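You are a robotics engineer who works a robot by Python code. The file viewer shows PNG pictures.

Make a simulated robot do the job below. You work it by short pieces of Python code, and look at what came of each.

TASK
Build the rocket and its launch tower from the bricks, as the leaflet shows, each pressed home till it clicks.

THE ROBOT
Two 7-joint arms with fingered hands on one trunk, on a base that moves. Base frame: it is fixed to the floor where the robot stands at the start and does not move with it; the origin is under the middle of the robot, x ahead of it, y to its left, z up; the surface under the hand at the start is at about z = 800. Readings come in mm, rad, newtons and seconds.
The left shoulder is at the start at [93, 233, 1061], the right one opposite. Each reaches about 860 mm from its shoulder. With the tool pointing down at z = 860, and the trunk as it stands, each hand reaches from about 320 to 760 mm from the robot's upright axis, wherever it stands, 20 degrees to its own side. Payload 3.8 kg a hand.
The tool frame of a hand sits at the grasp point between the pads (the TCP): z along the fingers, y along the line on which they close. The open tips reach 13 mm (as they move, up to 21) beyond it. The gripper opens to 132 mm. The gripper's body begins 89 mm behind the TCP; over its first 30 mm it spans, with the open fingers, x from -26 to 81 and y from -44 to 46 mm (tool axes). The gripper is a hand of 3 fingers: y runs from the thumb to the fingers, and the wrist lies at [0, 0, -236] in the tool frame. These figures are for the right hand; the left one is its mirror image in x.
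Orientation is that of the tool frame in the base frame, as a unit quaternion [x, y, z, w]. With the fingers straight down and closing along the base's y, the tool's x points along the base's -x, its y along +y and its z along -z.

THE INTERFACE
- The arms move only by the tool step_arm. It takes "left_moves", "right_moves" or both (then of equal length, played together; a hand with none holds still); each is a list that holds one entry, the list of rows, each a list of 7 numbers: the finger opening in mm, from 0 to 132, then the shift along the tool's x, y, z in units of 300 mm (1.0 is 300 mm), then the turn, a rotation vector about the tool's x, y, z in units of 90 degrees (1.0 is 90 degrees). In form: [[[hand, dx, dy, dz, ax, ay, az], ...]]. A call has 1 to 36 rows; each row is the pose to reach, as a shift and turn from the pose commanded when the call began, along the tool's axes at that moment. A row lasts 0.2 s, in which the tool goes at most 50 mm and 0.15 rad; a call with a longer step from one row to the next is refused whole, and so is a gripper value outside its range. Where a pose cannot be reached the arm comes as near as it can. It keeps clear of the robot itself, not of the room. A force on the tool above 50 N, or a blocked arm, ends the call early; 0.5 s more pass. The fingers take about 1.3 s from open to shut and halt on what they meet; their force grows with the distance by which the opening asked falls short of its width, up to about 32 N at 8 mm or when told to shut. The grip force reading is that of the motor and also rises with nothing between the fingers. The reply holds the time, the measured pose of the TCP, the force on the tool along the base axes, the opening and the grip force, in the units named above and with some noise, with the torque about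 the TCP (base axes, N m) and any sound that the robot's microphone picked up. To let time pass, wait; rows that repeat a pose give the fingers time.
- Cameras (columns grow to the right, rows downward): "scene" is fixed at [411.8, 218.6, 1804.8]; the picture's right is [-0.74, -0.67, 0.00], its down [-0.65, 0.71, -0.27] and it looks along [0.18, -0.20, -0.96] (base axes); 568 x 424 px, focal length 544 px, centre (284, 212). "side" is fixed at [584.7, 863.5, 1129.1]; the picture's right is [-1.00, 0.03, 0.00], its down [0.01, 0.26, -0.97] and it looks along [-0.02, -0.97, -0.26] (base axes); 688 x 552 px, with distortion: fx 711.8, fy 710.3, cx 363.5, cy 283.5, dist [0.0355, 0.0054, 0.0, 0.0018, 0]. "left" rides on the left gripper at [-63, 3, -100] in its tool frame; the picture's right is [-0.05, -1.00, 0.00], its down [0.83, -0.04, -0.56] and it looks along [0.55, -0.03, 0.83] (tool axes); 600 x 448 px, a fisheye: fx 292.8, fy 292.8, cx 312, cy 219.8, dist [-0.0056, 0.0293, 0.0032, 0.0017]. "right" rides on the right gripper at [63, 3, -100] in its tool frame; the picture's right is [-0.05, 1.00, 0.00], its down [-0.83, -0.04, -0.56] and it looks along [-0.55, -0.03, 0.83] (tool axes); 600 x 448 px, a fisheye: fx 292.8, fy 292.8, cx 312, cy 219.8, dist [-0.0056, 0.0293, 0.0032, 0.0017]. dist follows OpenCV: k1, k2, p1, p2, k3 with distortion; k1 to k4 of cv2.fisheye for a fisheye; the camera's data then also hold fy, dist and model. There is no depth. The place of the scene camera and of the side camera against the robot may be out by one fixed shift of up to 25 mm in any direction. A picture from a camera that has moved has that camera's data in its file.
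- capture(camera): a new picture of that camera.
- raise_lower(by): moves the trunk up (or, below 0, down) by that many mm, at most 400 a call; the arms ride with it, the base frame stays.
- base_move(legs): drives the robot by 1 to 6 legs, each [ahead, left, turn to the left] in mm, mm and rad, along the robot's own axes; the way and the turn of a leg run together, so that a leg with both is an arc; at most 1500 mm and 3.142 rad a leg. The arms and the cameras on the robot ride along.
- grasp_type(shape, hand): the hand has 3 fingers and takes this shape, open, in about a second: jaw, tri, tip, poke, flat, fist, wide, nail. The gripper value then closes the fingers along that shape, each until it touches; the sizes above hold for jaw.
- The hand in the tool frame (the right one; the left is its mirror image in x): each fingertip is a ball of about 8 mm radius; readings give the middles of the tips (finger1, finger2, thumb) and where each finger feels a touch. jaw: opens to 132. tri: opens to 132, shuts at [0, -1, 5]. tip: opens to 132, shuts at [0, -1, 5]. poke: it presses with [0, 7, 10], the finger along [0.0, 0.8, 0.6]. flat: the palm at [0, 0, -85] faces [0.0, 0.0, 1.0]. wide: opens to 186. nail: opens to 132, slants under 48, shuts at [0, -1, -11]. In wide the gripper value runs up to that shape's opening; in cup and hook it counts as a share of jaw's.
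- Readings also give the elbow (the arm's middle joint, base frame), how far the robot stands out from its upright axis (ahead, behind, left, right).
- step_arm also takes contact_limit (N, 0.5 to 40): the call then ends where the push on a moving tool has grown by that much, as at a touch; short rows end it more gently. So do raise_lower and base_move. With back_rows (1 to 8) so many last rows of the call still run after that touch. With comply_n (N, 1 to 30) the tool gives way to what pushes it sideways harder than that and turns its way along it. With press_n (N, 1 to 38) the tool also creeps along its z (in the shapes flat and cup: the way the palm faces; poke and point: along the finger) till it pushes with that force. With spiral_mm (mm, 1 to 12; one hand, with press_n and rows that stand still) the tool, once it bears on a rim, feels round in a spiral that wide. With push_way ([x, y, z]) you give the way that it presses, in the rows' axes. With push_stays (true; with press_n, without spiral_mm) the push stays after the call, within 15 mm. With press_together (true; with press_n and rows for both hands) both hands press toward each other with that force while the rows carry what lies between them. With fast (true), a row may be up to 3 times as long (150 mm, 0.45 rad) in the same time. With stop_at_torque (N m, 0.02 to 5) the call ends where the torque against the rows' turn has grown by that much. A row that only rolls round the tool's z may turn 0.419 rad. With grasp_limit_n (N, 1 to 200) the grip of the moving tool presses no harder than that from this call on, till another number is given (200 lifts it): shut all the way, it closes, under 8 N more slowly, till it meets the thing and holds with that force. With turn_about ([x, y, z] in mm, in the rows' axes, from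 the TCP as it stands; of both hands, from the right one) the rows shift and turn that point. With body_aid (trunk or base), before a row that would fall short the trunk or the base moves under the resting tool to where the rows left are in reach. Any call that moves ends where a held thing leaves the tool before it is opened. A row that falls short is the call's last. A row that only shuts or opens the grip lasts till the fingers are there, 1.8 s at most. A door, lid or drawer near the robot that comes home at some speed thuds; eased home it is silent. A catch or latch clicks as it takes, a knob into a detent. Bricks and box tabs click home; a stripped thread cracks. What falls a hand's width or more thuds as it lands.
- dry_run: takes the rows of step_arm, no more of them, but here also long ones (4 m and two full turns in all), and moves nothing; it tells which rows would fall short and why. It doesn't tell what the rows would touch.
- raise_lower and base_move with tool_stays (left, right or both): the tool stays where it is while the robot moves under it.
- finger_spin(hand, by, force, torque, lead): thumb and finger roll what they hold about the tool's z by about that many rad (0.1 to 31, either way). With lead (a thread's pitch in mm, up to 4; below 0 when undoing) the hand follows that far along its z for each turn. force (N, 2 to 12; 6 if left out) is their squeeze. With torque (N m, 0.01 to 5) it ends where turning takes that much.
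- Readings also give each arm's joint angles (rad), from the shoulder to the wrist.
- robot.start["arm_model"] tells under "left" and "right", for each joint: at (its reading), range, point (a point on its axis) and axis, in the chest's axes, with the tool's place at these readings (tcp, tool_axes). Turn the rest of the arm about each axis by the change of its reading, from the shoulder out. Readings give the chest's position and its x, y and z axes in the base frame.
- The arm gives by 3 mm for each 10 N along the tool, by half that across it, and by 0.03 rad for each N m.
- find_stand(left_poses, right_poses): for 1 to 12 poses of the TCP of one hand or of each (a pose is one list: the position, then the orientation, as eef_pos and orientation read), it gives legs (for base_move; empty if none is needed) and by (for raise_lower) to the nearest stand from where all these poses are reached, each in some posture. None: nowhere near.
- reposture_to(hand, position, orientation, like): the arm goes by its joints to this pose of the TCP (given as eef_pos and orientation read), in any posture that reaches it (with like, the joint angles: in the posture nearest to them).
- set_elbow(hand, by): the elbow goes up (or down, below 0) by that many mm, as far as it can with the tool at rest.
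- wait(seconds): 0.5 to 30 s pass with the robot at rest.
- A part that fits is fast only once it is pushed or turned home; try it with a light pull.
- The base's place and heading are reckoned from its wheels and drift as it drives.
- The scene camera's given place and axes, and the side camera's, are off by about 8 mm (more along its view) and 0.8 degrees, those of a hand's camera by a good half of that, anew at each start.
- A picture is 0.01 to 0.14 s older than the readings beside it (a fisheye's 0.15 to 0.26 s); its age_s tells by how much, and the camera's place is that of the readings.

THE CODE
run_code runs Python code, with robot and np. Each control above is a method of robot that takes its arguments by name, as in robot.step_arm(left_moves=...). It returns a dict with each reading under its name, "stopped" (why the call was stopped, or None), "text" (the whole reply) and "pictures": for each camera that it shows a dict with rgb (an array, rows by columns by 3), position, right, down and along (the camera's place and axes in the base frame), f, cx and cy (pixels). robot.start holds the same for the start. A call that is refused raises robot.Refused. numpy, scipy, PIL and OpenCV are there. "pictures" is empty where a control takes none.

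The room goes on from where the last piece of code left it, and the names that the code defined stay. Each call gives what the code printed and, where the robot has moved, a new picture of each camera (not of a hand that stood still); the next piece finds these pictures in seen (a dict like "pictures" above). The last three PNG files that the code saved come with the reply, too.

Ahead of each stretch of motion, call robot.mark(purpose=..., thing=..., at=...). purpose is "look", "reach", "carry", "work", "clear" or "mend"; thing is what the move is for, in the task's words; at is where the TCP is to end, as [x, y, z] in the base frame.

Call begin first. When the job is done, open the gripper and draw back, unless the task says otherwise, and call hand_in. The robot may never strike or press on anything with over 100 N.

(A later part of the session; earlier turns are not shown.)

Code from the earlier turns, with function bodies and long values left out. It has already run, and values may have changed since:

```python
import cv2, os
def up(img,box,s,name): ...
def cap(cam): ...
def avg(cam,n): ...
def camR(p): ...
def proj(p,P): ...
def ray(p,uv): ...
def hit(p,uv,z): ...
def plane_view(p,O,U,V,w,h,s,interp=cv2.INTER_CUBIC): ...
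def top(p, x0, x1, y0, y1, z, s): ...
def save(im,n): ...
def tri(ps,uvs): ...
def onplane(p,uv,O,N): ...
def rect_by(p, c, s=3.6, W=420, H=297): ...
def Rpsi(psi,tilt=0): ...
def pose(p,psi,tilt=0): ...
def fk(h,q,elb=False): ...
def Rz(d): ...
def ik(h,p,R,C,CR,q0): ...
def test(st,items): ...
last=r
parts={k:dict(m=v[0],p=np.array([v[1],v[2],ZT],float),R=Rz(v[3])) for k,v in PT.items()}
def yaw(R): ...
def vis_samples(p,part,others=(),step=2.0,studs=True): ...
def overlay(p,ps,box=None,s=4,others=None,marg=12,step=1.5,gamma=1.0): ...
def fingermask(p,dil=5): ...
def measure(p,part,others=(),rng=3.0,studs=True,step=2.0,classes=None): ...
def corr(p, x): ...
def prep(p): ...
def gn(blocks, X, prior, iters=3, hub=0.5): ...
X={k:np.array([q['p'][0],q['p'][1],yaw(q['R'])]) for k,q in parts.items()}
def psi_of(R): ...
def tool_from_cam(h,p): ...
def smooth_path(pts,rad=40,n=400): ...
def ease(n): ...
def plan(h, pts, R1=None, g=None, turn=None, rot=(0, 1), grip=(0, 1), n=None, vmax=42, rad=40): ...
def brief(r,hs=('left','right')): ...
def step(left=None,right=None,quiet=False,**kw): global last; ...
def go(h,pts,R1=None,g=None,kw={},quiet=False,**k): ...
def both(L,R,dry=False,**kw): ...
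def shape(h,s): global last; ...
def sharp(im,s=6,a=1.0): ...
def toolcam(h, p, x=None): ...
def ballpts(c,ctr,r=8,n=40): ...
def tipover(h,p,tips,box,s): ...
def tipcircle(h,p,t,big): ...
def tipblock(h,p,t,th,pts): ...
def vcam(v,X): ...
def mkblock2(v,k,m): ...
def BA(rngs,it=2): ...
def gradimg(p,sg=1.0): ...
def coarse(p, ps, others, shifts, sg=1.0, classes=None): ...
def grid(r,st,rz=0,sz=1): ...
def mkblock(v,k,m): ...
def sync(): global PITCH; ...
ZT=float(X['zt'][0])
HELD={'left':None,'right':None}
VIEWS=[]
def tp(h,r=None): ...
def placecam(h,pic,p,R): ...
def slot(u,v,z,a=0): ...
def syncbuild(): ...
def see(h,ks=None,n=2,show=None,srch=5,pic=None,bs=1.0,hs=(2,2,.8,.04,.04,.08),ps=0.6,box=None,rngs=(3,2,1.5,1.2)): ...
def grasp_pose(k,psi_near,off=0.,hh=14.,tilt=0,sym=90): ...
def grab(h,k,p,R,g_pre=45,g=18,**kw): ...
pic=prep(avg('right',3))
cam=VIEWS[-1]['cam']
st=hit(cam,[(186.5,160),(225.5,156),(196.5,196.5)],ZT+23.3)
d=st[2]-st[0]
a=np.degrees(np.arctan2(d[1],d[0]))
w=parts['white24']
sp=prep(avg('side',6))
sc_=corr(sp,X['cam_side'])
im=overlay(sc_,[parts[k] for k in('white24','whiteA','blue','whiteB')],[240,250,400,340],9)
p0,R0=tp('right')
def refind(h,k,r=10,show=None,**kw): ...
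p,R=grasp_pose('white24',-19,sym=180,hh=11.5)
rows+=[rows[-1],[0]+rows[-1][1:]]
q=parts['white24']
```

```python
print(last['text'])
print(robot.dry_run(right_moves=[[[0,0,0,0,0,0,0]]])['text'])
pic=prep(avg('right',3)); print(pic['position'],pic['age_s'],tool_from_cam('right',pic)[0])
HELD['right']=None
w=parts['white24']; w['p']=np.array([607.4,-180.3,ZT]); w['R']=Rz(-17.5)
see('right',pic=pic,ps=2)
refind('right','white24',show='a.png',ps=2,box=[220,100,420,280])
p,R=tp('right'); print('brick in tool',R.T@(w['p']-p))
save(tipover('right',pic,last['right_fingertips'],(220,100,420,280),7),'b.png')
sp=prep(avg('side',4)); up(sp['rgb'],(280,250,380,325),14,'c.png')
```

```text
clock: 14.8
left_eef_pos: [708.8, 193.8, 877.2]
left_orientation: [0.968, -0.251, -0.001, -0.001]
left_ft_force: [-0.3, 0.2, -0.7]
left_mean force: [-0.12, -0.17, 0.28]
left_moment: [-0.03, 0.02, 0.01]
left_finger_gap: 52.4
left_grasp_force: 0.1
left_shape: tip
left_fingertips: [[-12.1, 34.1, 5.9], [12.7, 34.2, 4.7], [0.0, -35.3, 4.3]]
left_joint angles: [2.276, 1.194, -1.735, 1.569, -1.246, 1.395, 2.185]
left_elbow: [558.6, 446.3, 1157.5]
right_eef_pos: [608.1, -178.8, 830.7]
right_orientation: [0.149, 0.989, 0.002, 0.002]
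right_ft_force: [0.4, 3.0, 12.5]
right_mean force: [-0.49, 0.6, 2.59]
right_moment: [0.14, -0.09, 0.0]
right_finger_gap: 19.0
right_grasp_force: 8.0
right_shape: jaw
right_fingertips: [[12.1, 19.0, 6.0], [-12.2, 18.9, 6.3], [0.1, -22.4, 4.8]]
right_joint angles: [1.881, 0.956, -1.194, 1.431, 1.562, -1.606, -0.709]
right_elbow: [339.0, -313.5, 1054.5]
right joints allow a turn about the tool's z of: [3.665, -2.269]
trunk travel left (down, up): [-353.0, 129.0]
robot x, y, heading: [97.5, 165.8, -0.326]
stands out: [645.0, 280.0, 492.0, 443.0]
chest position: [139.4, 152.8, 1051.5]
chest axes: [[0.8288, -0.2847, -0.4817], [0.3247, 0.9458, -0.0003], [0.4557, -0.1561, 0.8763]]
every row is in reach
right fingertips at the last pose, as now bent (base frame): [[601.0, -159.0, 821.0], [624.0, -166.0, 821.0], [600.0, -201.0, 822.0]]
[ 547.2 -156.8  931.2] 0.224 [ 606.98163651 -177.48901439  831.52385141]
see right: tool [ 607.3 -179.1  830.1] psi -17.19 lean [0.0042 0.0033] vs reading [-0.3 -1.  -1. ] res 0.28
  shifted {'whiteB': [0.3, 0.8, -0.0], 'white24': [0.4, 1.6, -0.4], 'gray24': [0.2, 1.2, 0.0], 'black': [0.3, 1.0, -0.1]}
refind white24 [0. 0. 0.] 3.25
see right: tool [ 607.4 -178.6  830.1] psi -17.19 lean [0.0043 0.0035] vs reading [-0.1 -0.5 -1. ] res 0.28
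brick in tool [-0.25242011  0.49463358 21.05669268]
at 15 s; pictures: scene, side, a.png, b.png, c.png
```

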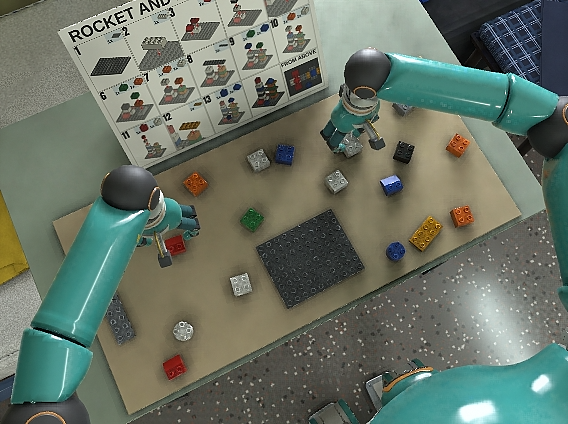

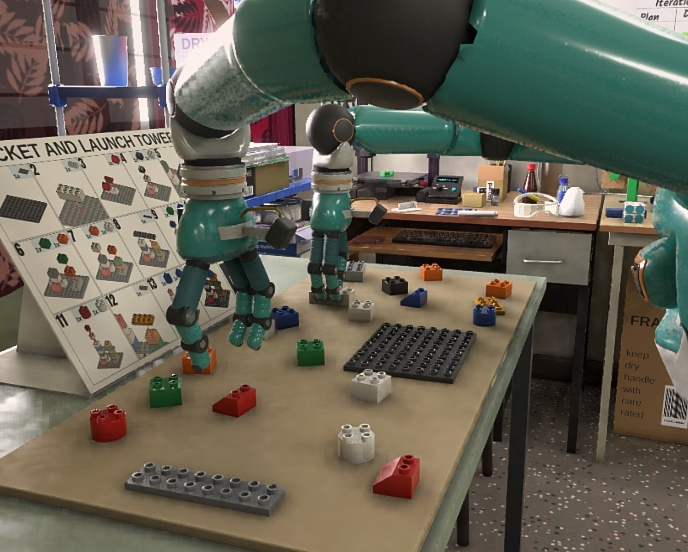

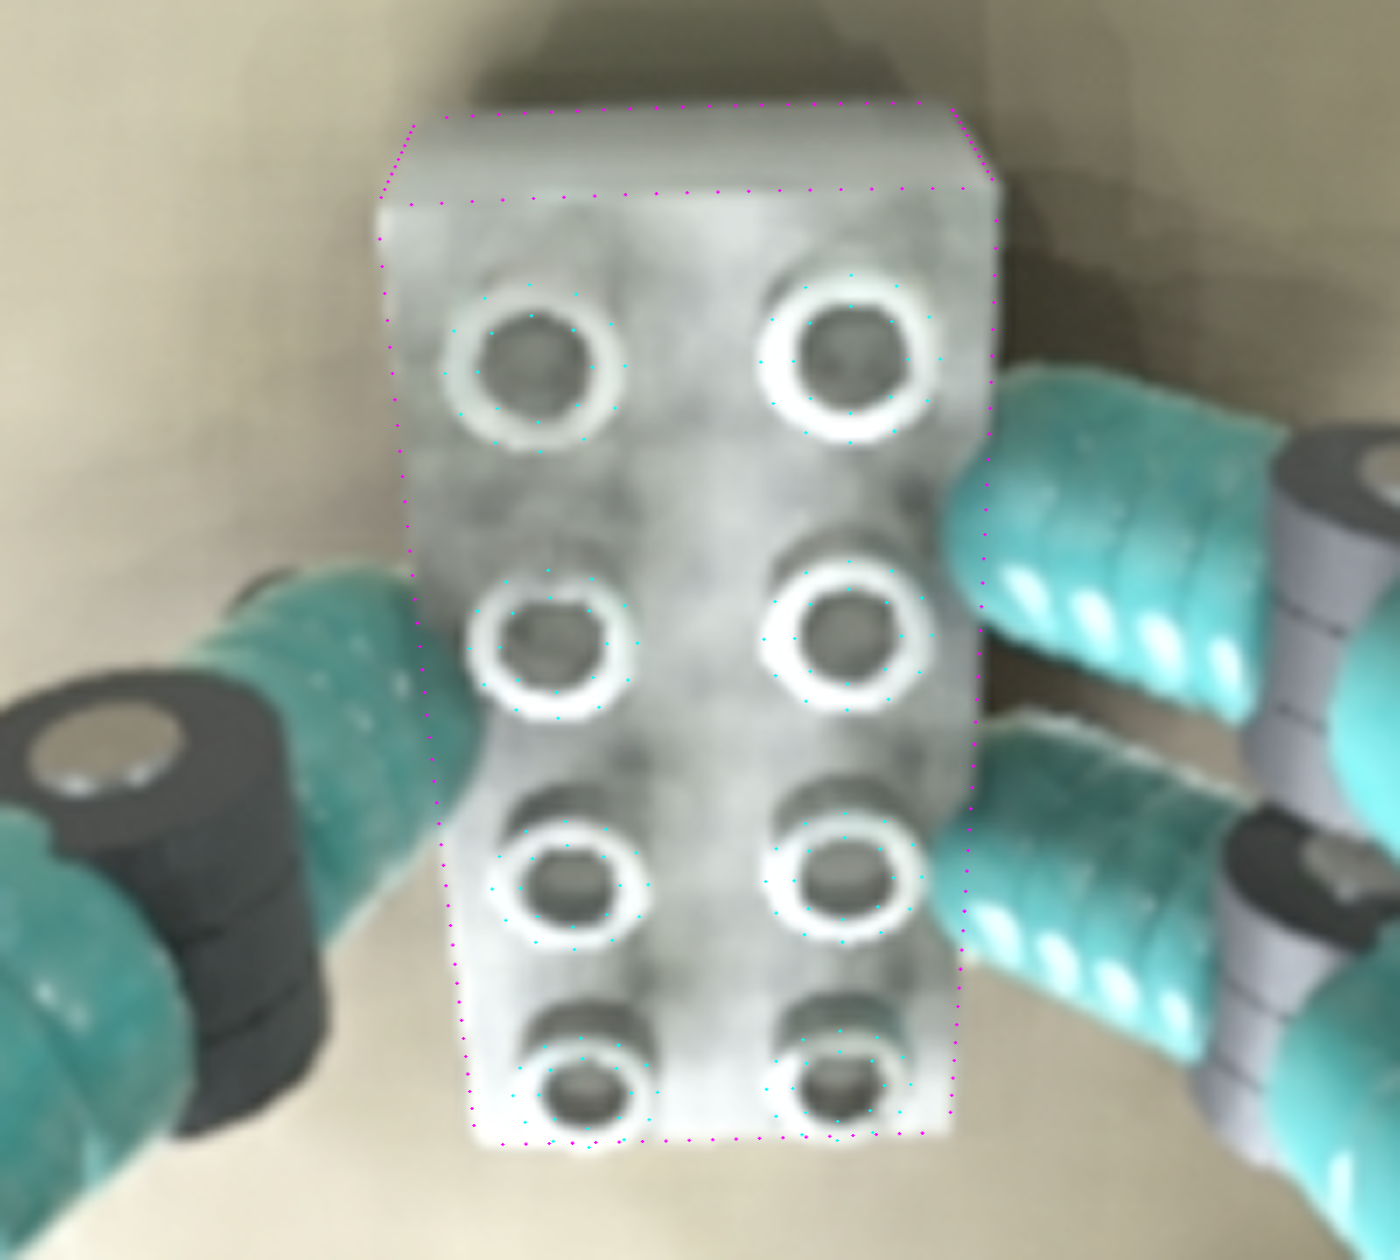

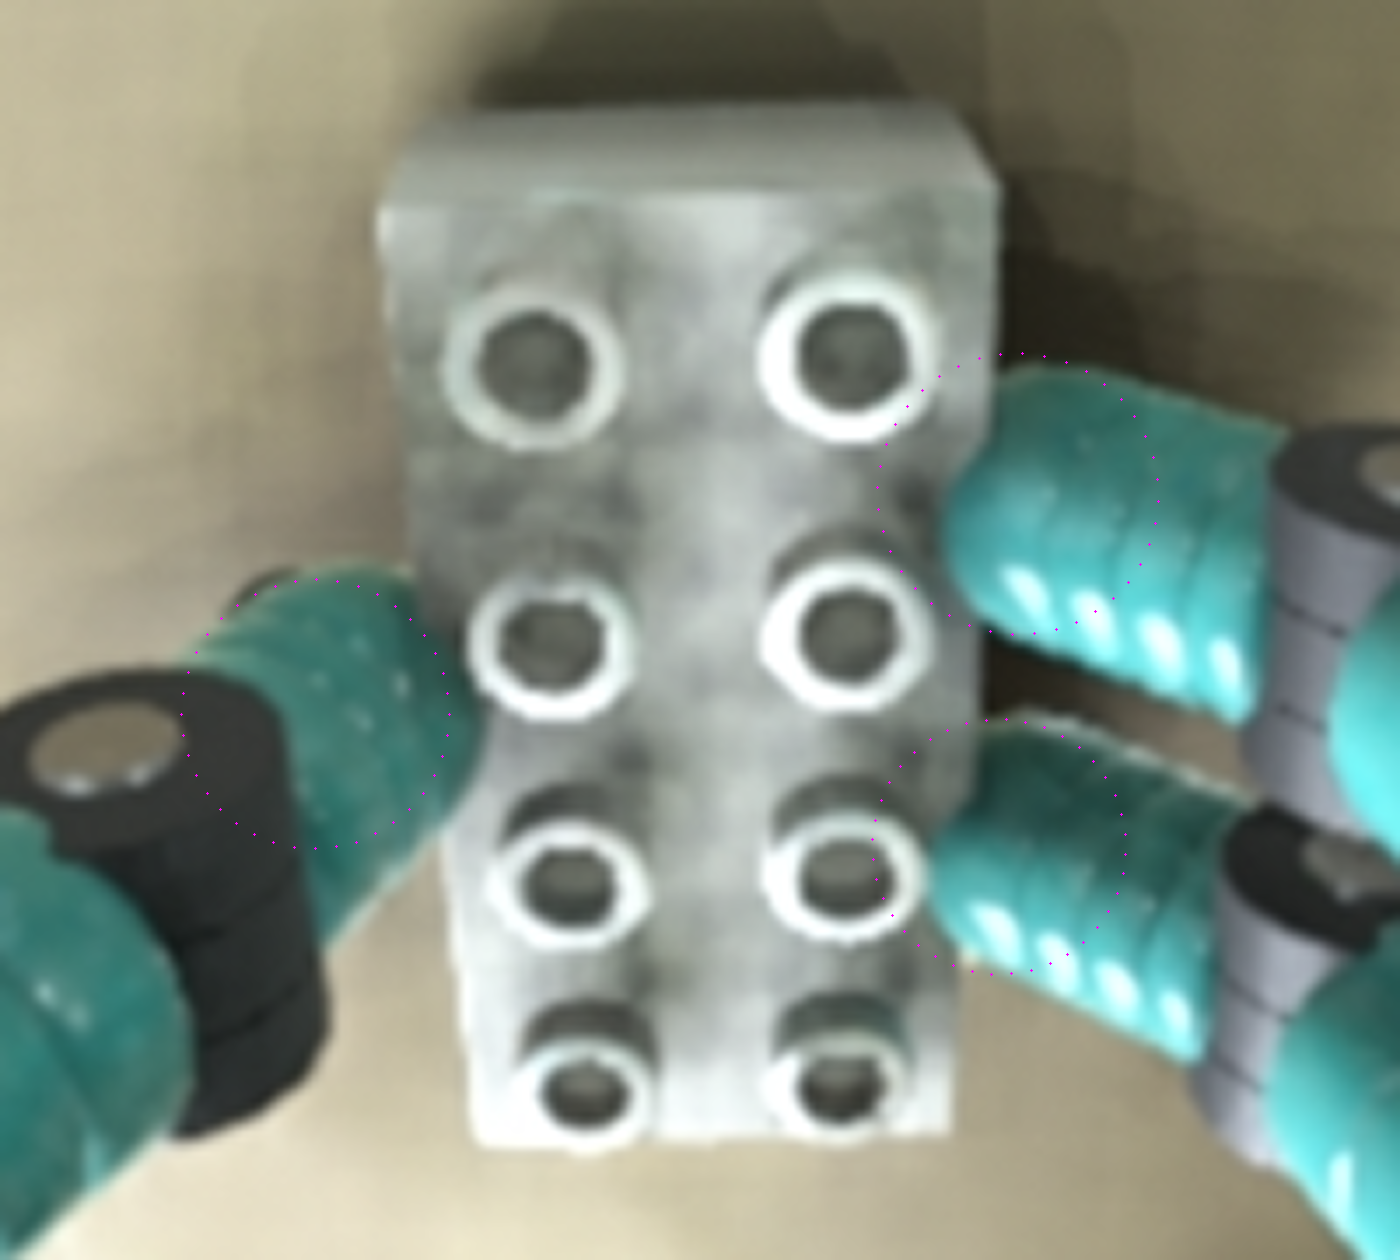

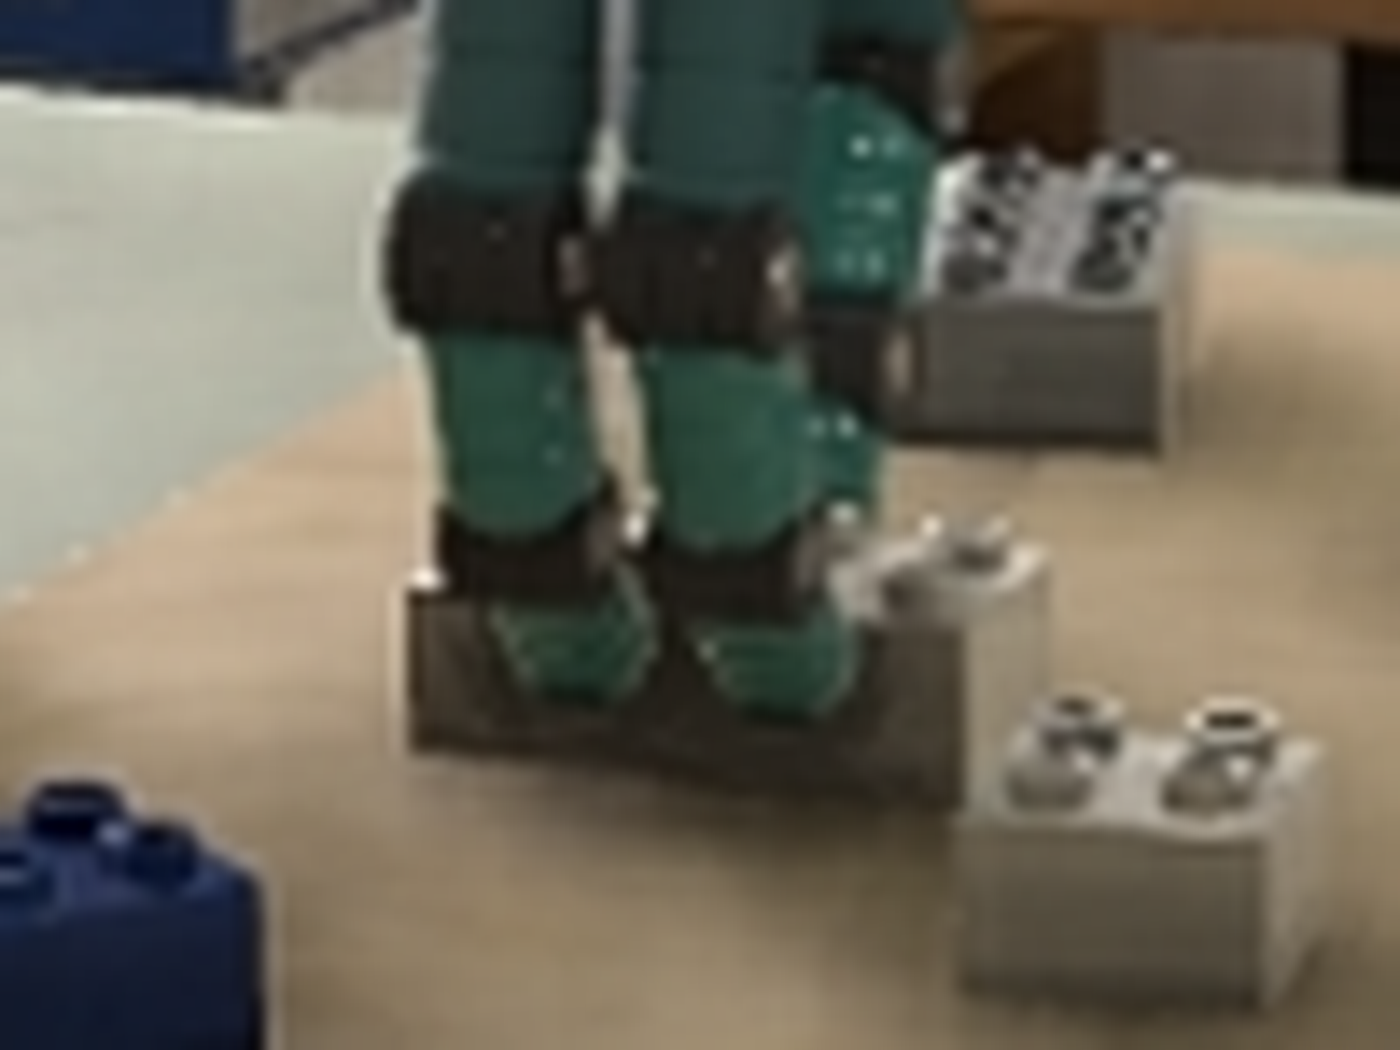

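```python
last=robot.wait(seconds=0.5); brief(last,['right'])
```

```text
right p=[ 605.4 -179.3  828.4] psi=-17.1 z=[0.003 0.004] F=[0.8, 1.8, 2.6] M=[-0.08, 0.05, 0.03] gap=18.5 grip=14.6 tips=[[11.9, 18.7, 4.9], [-12.2, 18.9, 6.3], [0.2, -18.3, 5.0]] q=[1.878, 0.956, -1.196, 1.429, 1.562, -1.604, -0.71]
clock: 15.3
left_mean force: [0.07, 0.2, 0.2]
right_mean force: [0.14, 1.92, 6.67]
right_touch: [[11.7, 16.0, 5.0], [-10.6, 15.0, 6.6], [0.1, -14.3, 4.4]]
at 15 s; pictures: scene, side
```

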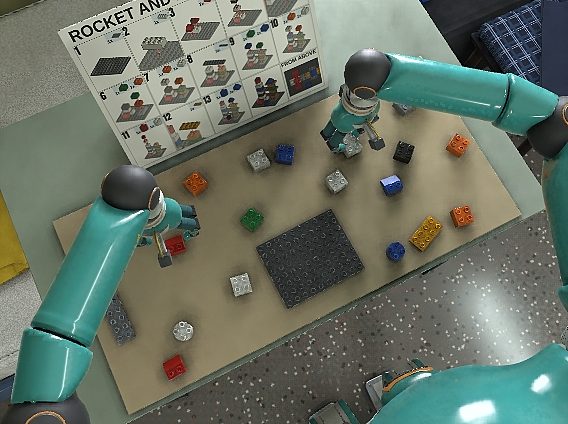

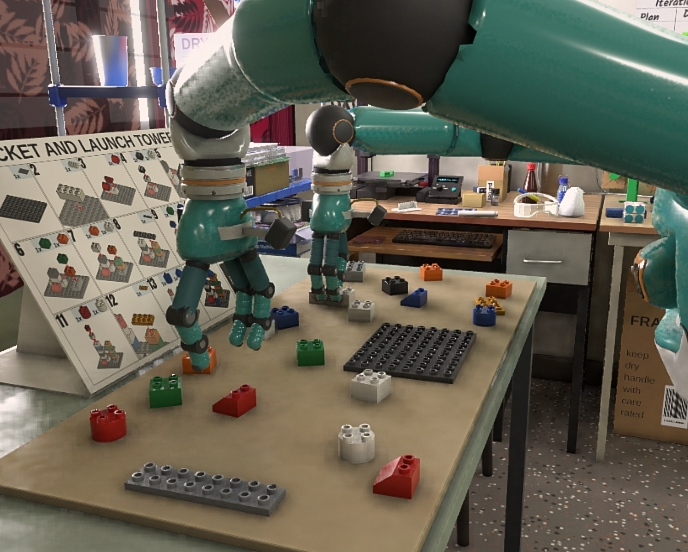

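```python
step(right=[[0,0,0,0,0,0,0]]*3,grasp_limit_n=5)
see('right',ps=2,show='a.png',box=[220,100,420,280])
p,R=tp('right'); print('brick in tool',R.T@(w['p']-p))
```

```text
right p=[ 605.8 -180.1  828.4] psi=-17.1 z=[0.003 0.004] F=[0.3, 1.1, 13.4] M=[0.25, -0.01, -0.03] gap=18.6 grip=5.8 tips=[[11.7, 20.7, 6.5], [-12.2, 18.9, 6.3], [0.2, -18.6, 4.9]] q=[1.878, 0.958, -1.196, 1.429, 1.562, -1.604, -0.71]
clock: 16.3
left_mean force: [0.01, -0.11, 0.19]
right_mean force: [0.62, 1.58, 4.85]
right joints allow a turn about the tool's z of: [3.665, -2.269]
see right: tool [ 606.5 -179.4  828. ] psi -17.21 lean [0.002  0.0049] vs reading [ 0.7  0.5 -1.1] res 0.29
  shifted {'white24': [-0.8, -0.6, -0.4]}
brick in tool [-0.33161052  0.63376933 18.95728464]
at 16 s; pictures: scene, side, a.png
```

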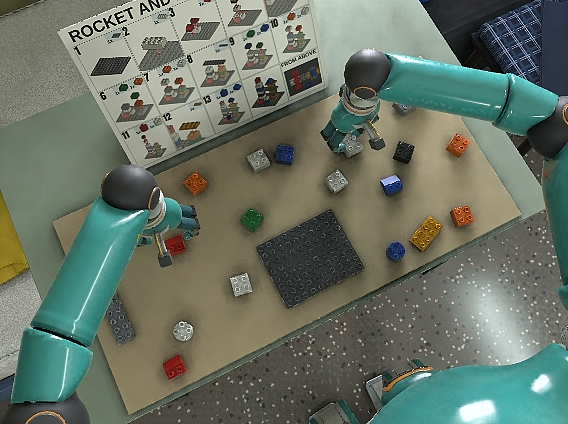

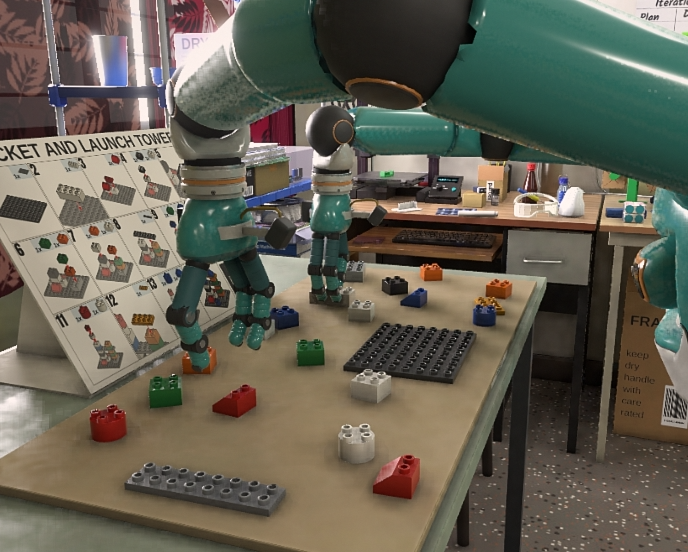

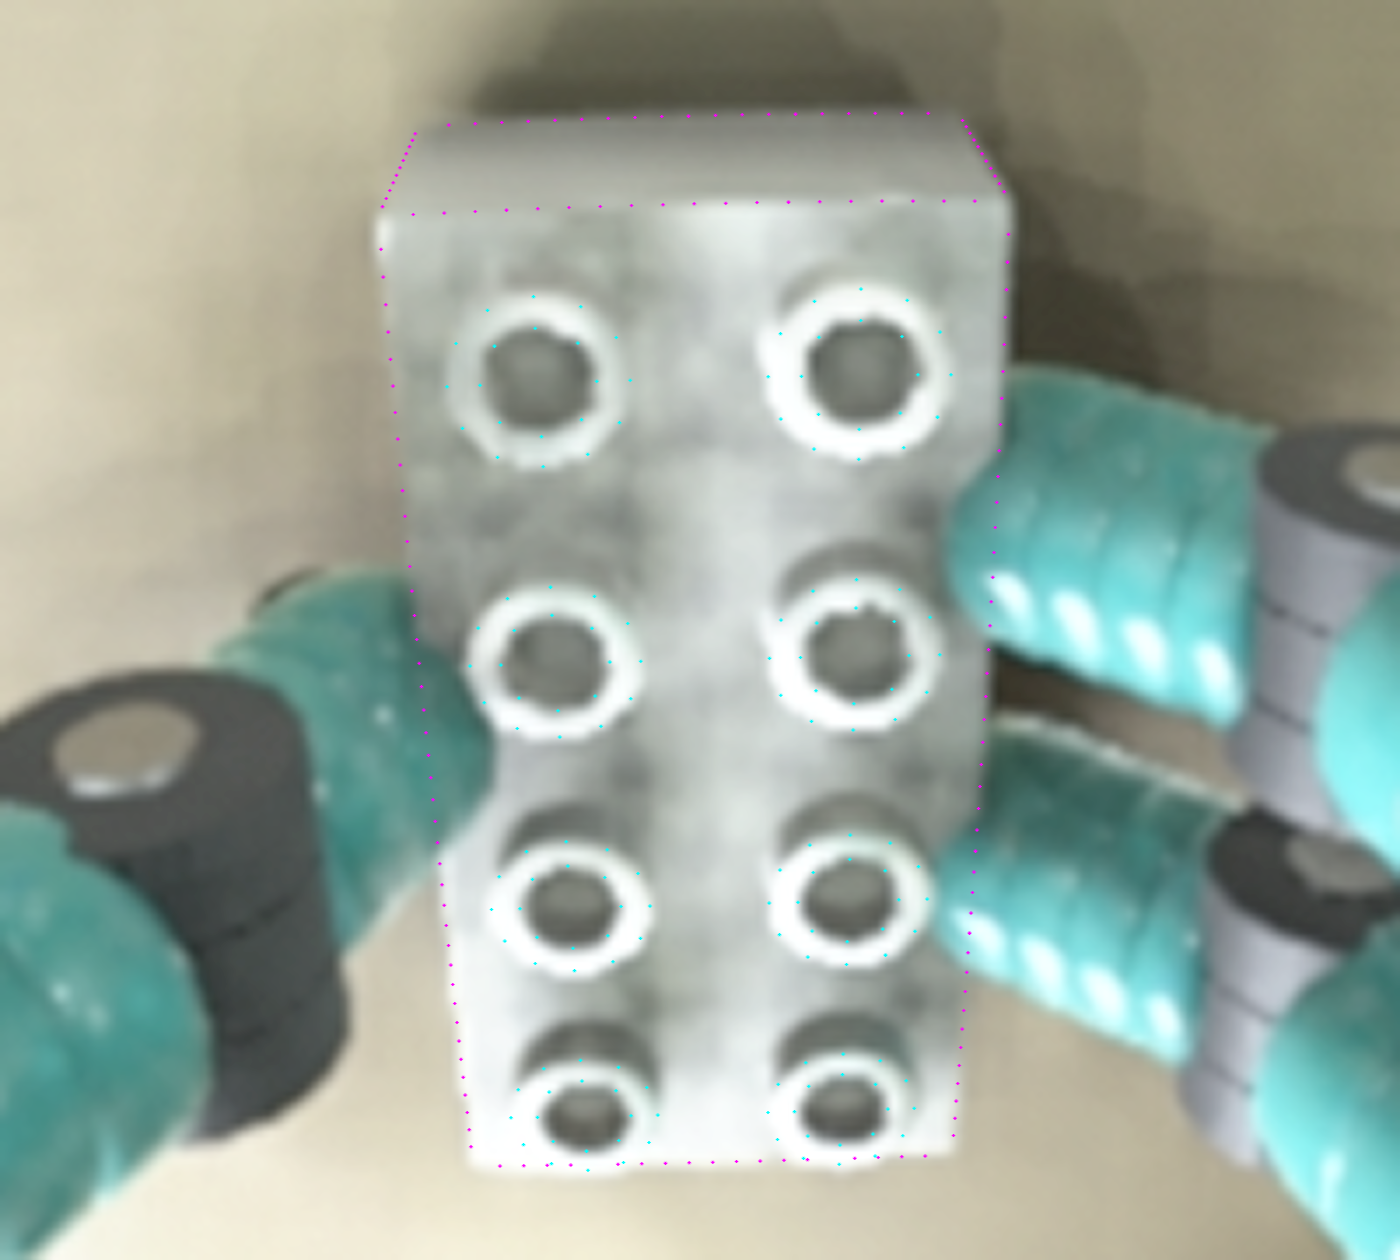

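```python
robot.mark(purpose="mend",thing="white 2x4 brick",at=[607,-180,825.5])
step(right=[[42,0,0,0,0,0,0]])
see('right',ps=2); refind('right','white24',show='a.png',ps=1,box=[220,100,420,280])
p,R=tp('right'); print('brick in tool',R.T@(w['p']-p),yaw(w['R'])-psi_of(R))
```

```text
right p=[ 605.5 -180.3  828.1] psi=-17.1 z=[0. 0.] F=[-0.2, 0.1, -0.7] M=[0.02, 0.0, 0.02] gap=40.9 grip=0.0 tips=[[11.4, 28.9, 4.6], [-11.9, 29.4, 5.0], [-0.3, -31.0, 3.1]] q=[1.878, 0.958, -1.196, 1.431, 1.56, -1.606, -0.709]
clock: 17.6
left_mean force: [-0.17, -0.4, -0.09]
right_mean force: [-0.13, 0.54, 1.73]
right joints allow a turn about the tool's z of: [3.665, -2.269]
see right: tool [ 606.2 -180.   827.4] psi -17.23 lean [-0.0009  0.0011] vs reading [ 0.1 -0.1 -0.7] res 0.29
refind white24 [0. 0. 0.] 3.81
see right: tool [ 606.2 -180.   827.3] psi -17.22 lean [-0.0009  0.001 ] vs reading [ 0.1 -0.1 -0.8] res 0.29
brick in tool [-0.18953774  1.62680577 18.30599808] -0.47753218500723094
at 18 s; pictures: scene, right, side, a.png
```

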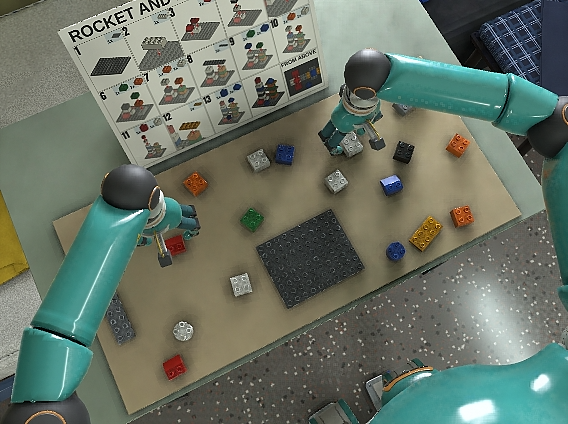

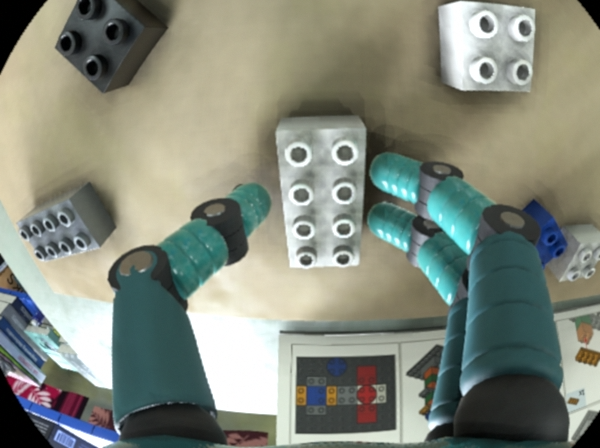

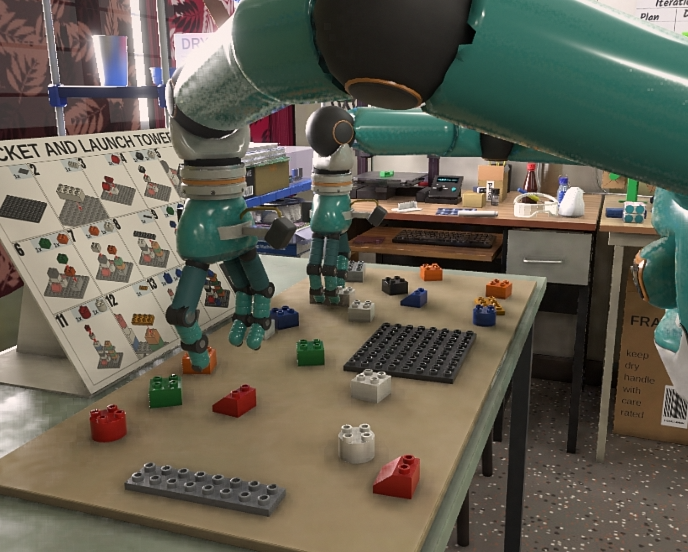

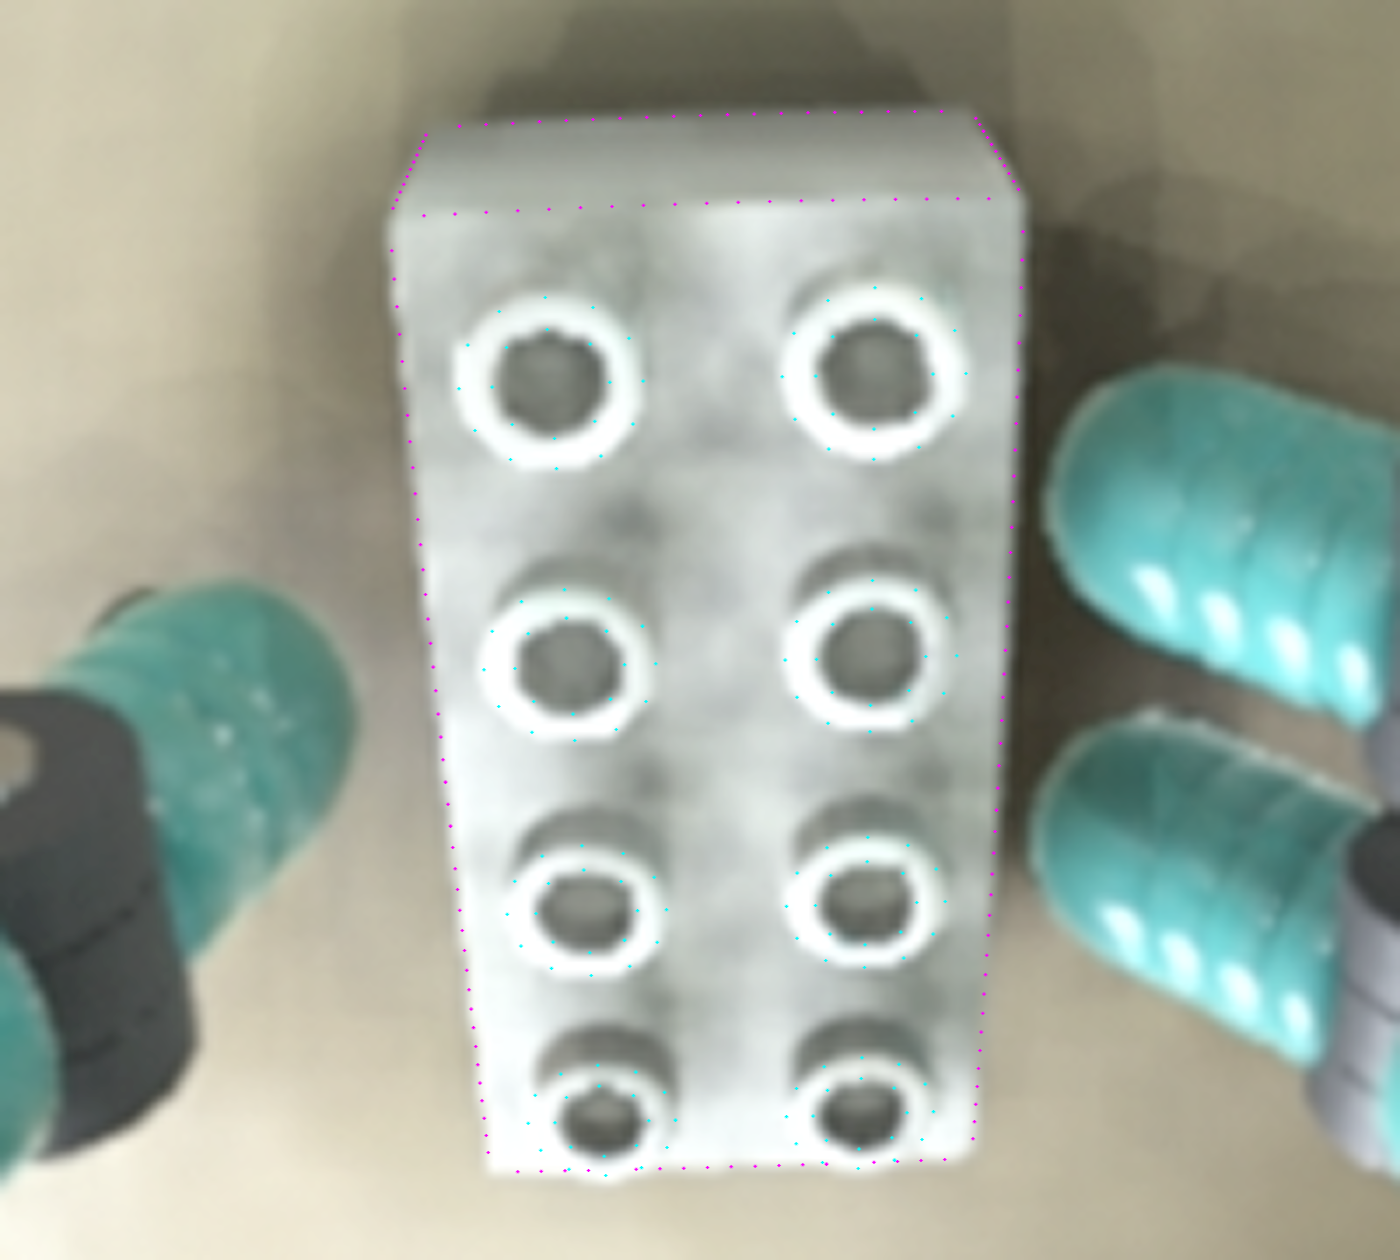

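```python
rows=[[40.9,0,2.2/300,1.0/300,0,0,0]]*2+[[0,0,2.2/300,1.0/300,0,0,0]]*2
step(right=rows,grasp_limit_n=5)
see('right',ps=2,show='a.png',box=[220,100,420,280])
p,R=tp('right'); print('brick in tool',R.T@(w['p']-p),yaw(w['R'])-psi_of(R))
```

```text
right p=[ 607.3 -177.6  829.6] psi=-17.2 z=[0.002 0.002] F=[-1.0, 0.8, 10.4] M=[0.05, -0.03, 0.04] gap=20.7 grip=4.7 tips=[[12.2, 17.9, 5.7], [-11.9, 18.0, 6.3], [-0.1, -23.5, 4.8]] q=[1.88, 0.953, -1.196, 1.429, 1.56, -1.606, -0.707]
clock: 19.4
left_mean force: [-0.04, -0.15, -0.16]
right_mean force: [-0.25, 0.62, 3.13]
right joints allow a turn about the tool's z of: [3.665, -2.269]
see right: tool [ 607.6 -177.   829.1] psi -17.25 lean [0.0026 0.0028] vs reading [-0.1  0.2 -0.6] res 0.27
brick in tool [ 0.0692393  -1.40407893 20.00886957] -0.3107597506140003
at 19 s; pictures: scene, right, side, a.png
```

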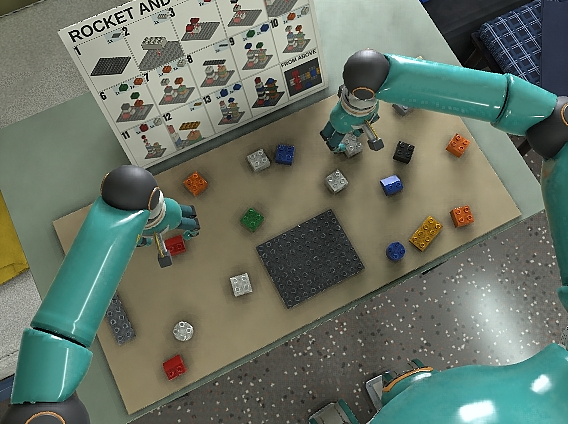

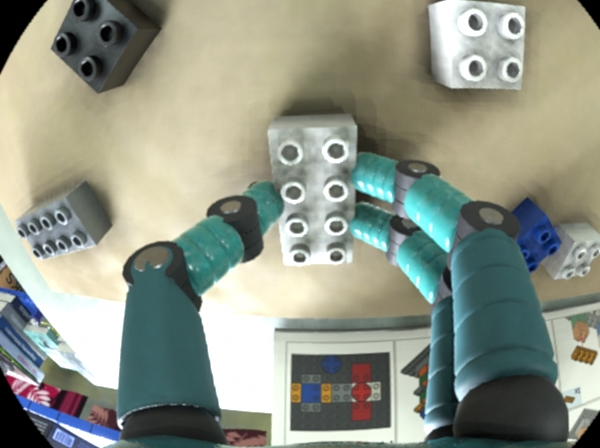

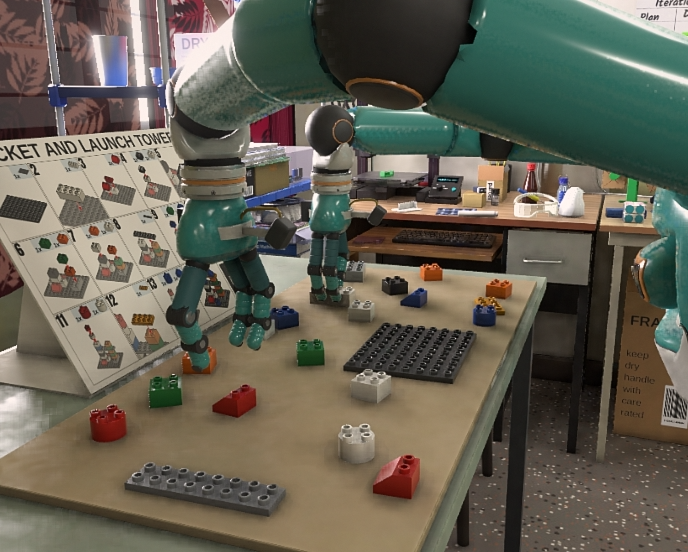

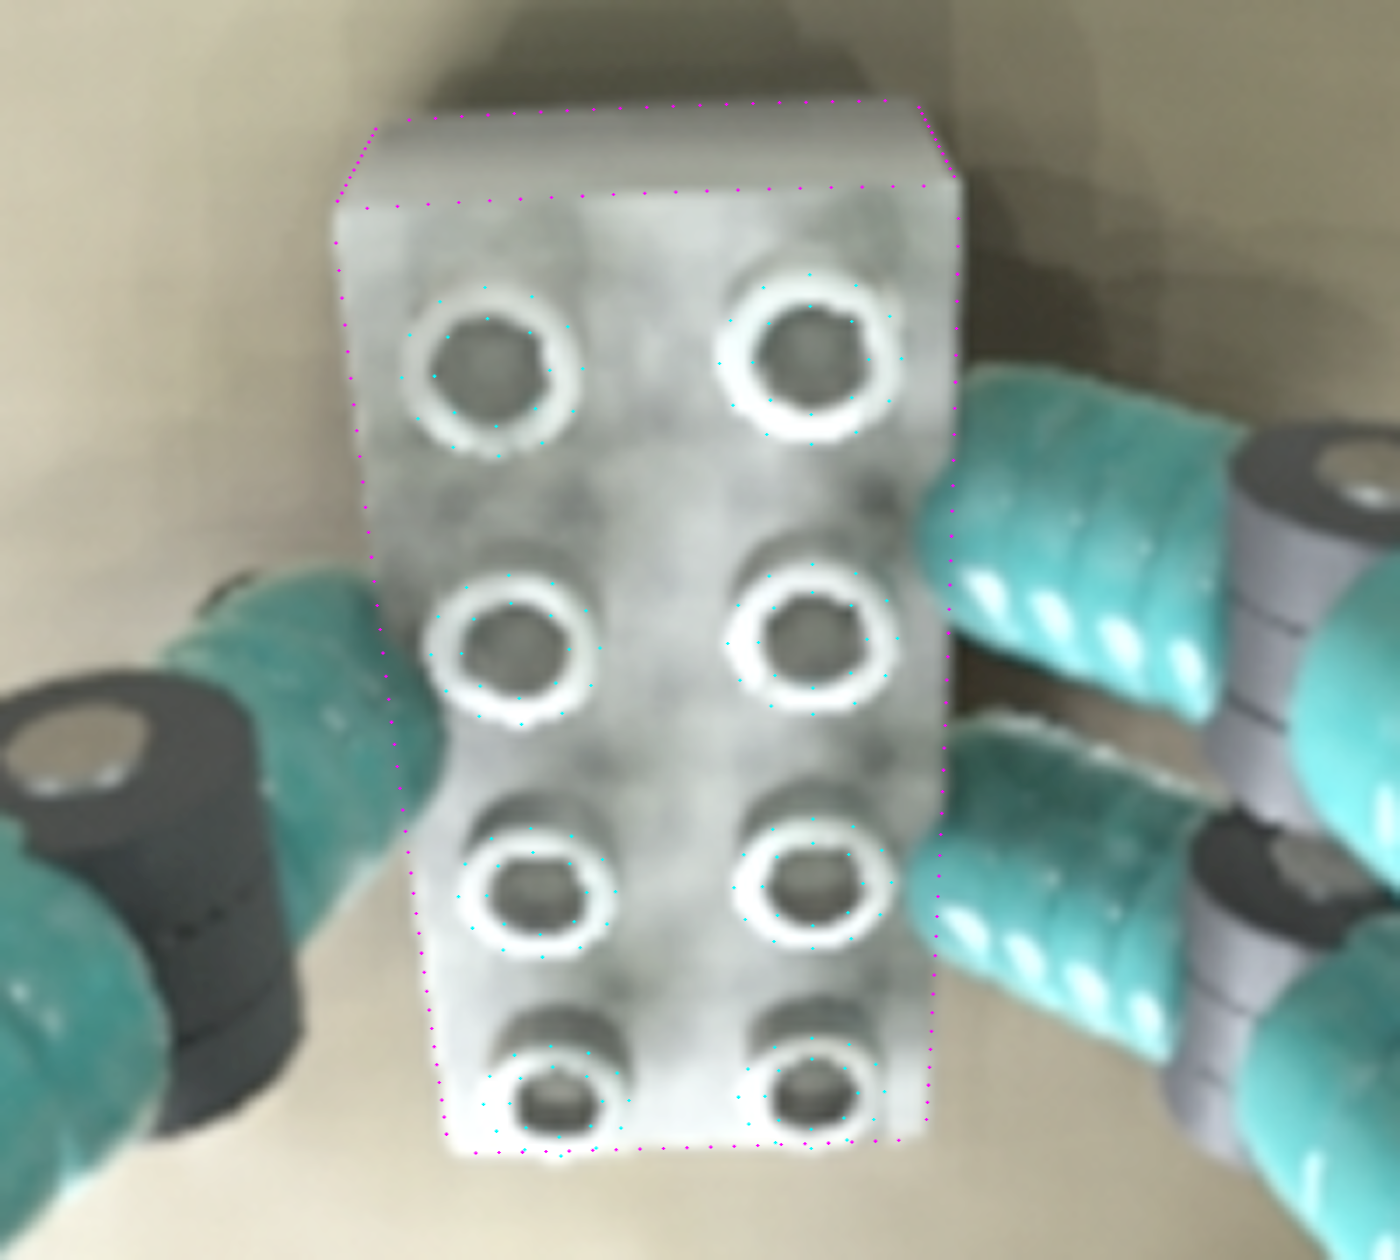

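```python
p,R=tp('right'); HELD['right']=('white24',R.T@(w['p']-p),R.T@w['R'])
robot.mark(purpose="carry",thing="white 2x4 brick",at=[607,-178,852])
step(right=[[0,0,0,-z/300,0,0,0] for z in (5,14,22,25)])
see('right',show='a.png',box=[220,100,420,280],hs=(2,2,2,.06,.06,.06))
```

```text
right p=[ 607.7 -178.3  851. ] psi=-17.2 z=[0.    0.002] F=[0.2, 0.6, 0.6] M=[0.02, 0.03, -0.03] gap=20.6 grip=5.2 tips=[[11.8, 18.2, 5.3], [-12.7, 18.6, 4.8], [-0.3, -19.9, 3.3]] q=[1.909, 0.96, -1.176, 1.428, 1.578, -1.646, -0.705]
clock: 20.6
right_touch: [[13.0, 15.2, 4.5], [-11.8, 14.9, 4.7], [0.0, -16.7, 3.4]]
right joints allow a turn about the tool's z of: [3.665, -2.269]
see right: tool [ 607.1 -178.   848.7] psi -17.25 lean [0.0007 0.0011] vs reading [-0.1 -0.  -2.6] res 0.26
  held white24 at [-0.08 -0.81 18.84] change [-0.06  0.75 -1.16] [ 0.62 -0.31 -0.02] sd [0.15 0.08 0.28] [0.64 0.35 0.2 ] up-in-world [-0.     0.014]
at 21 s; pictures: scene, right, side, a.png
```

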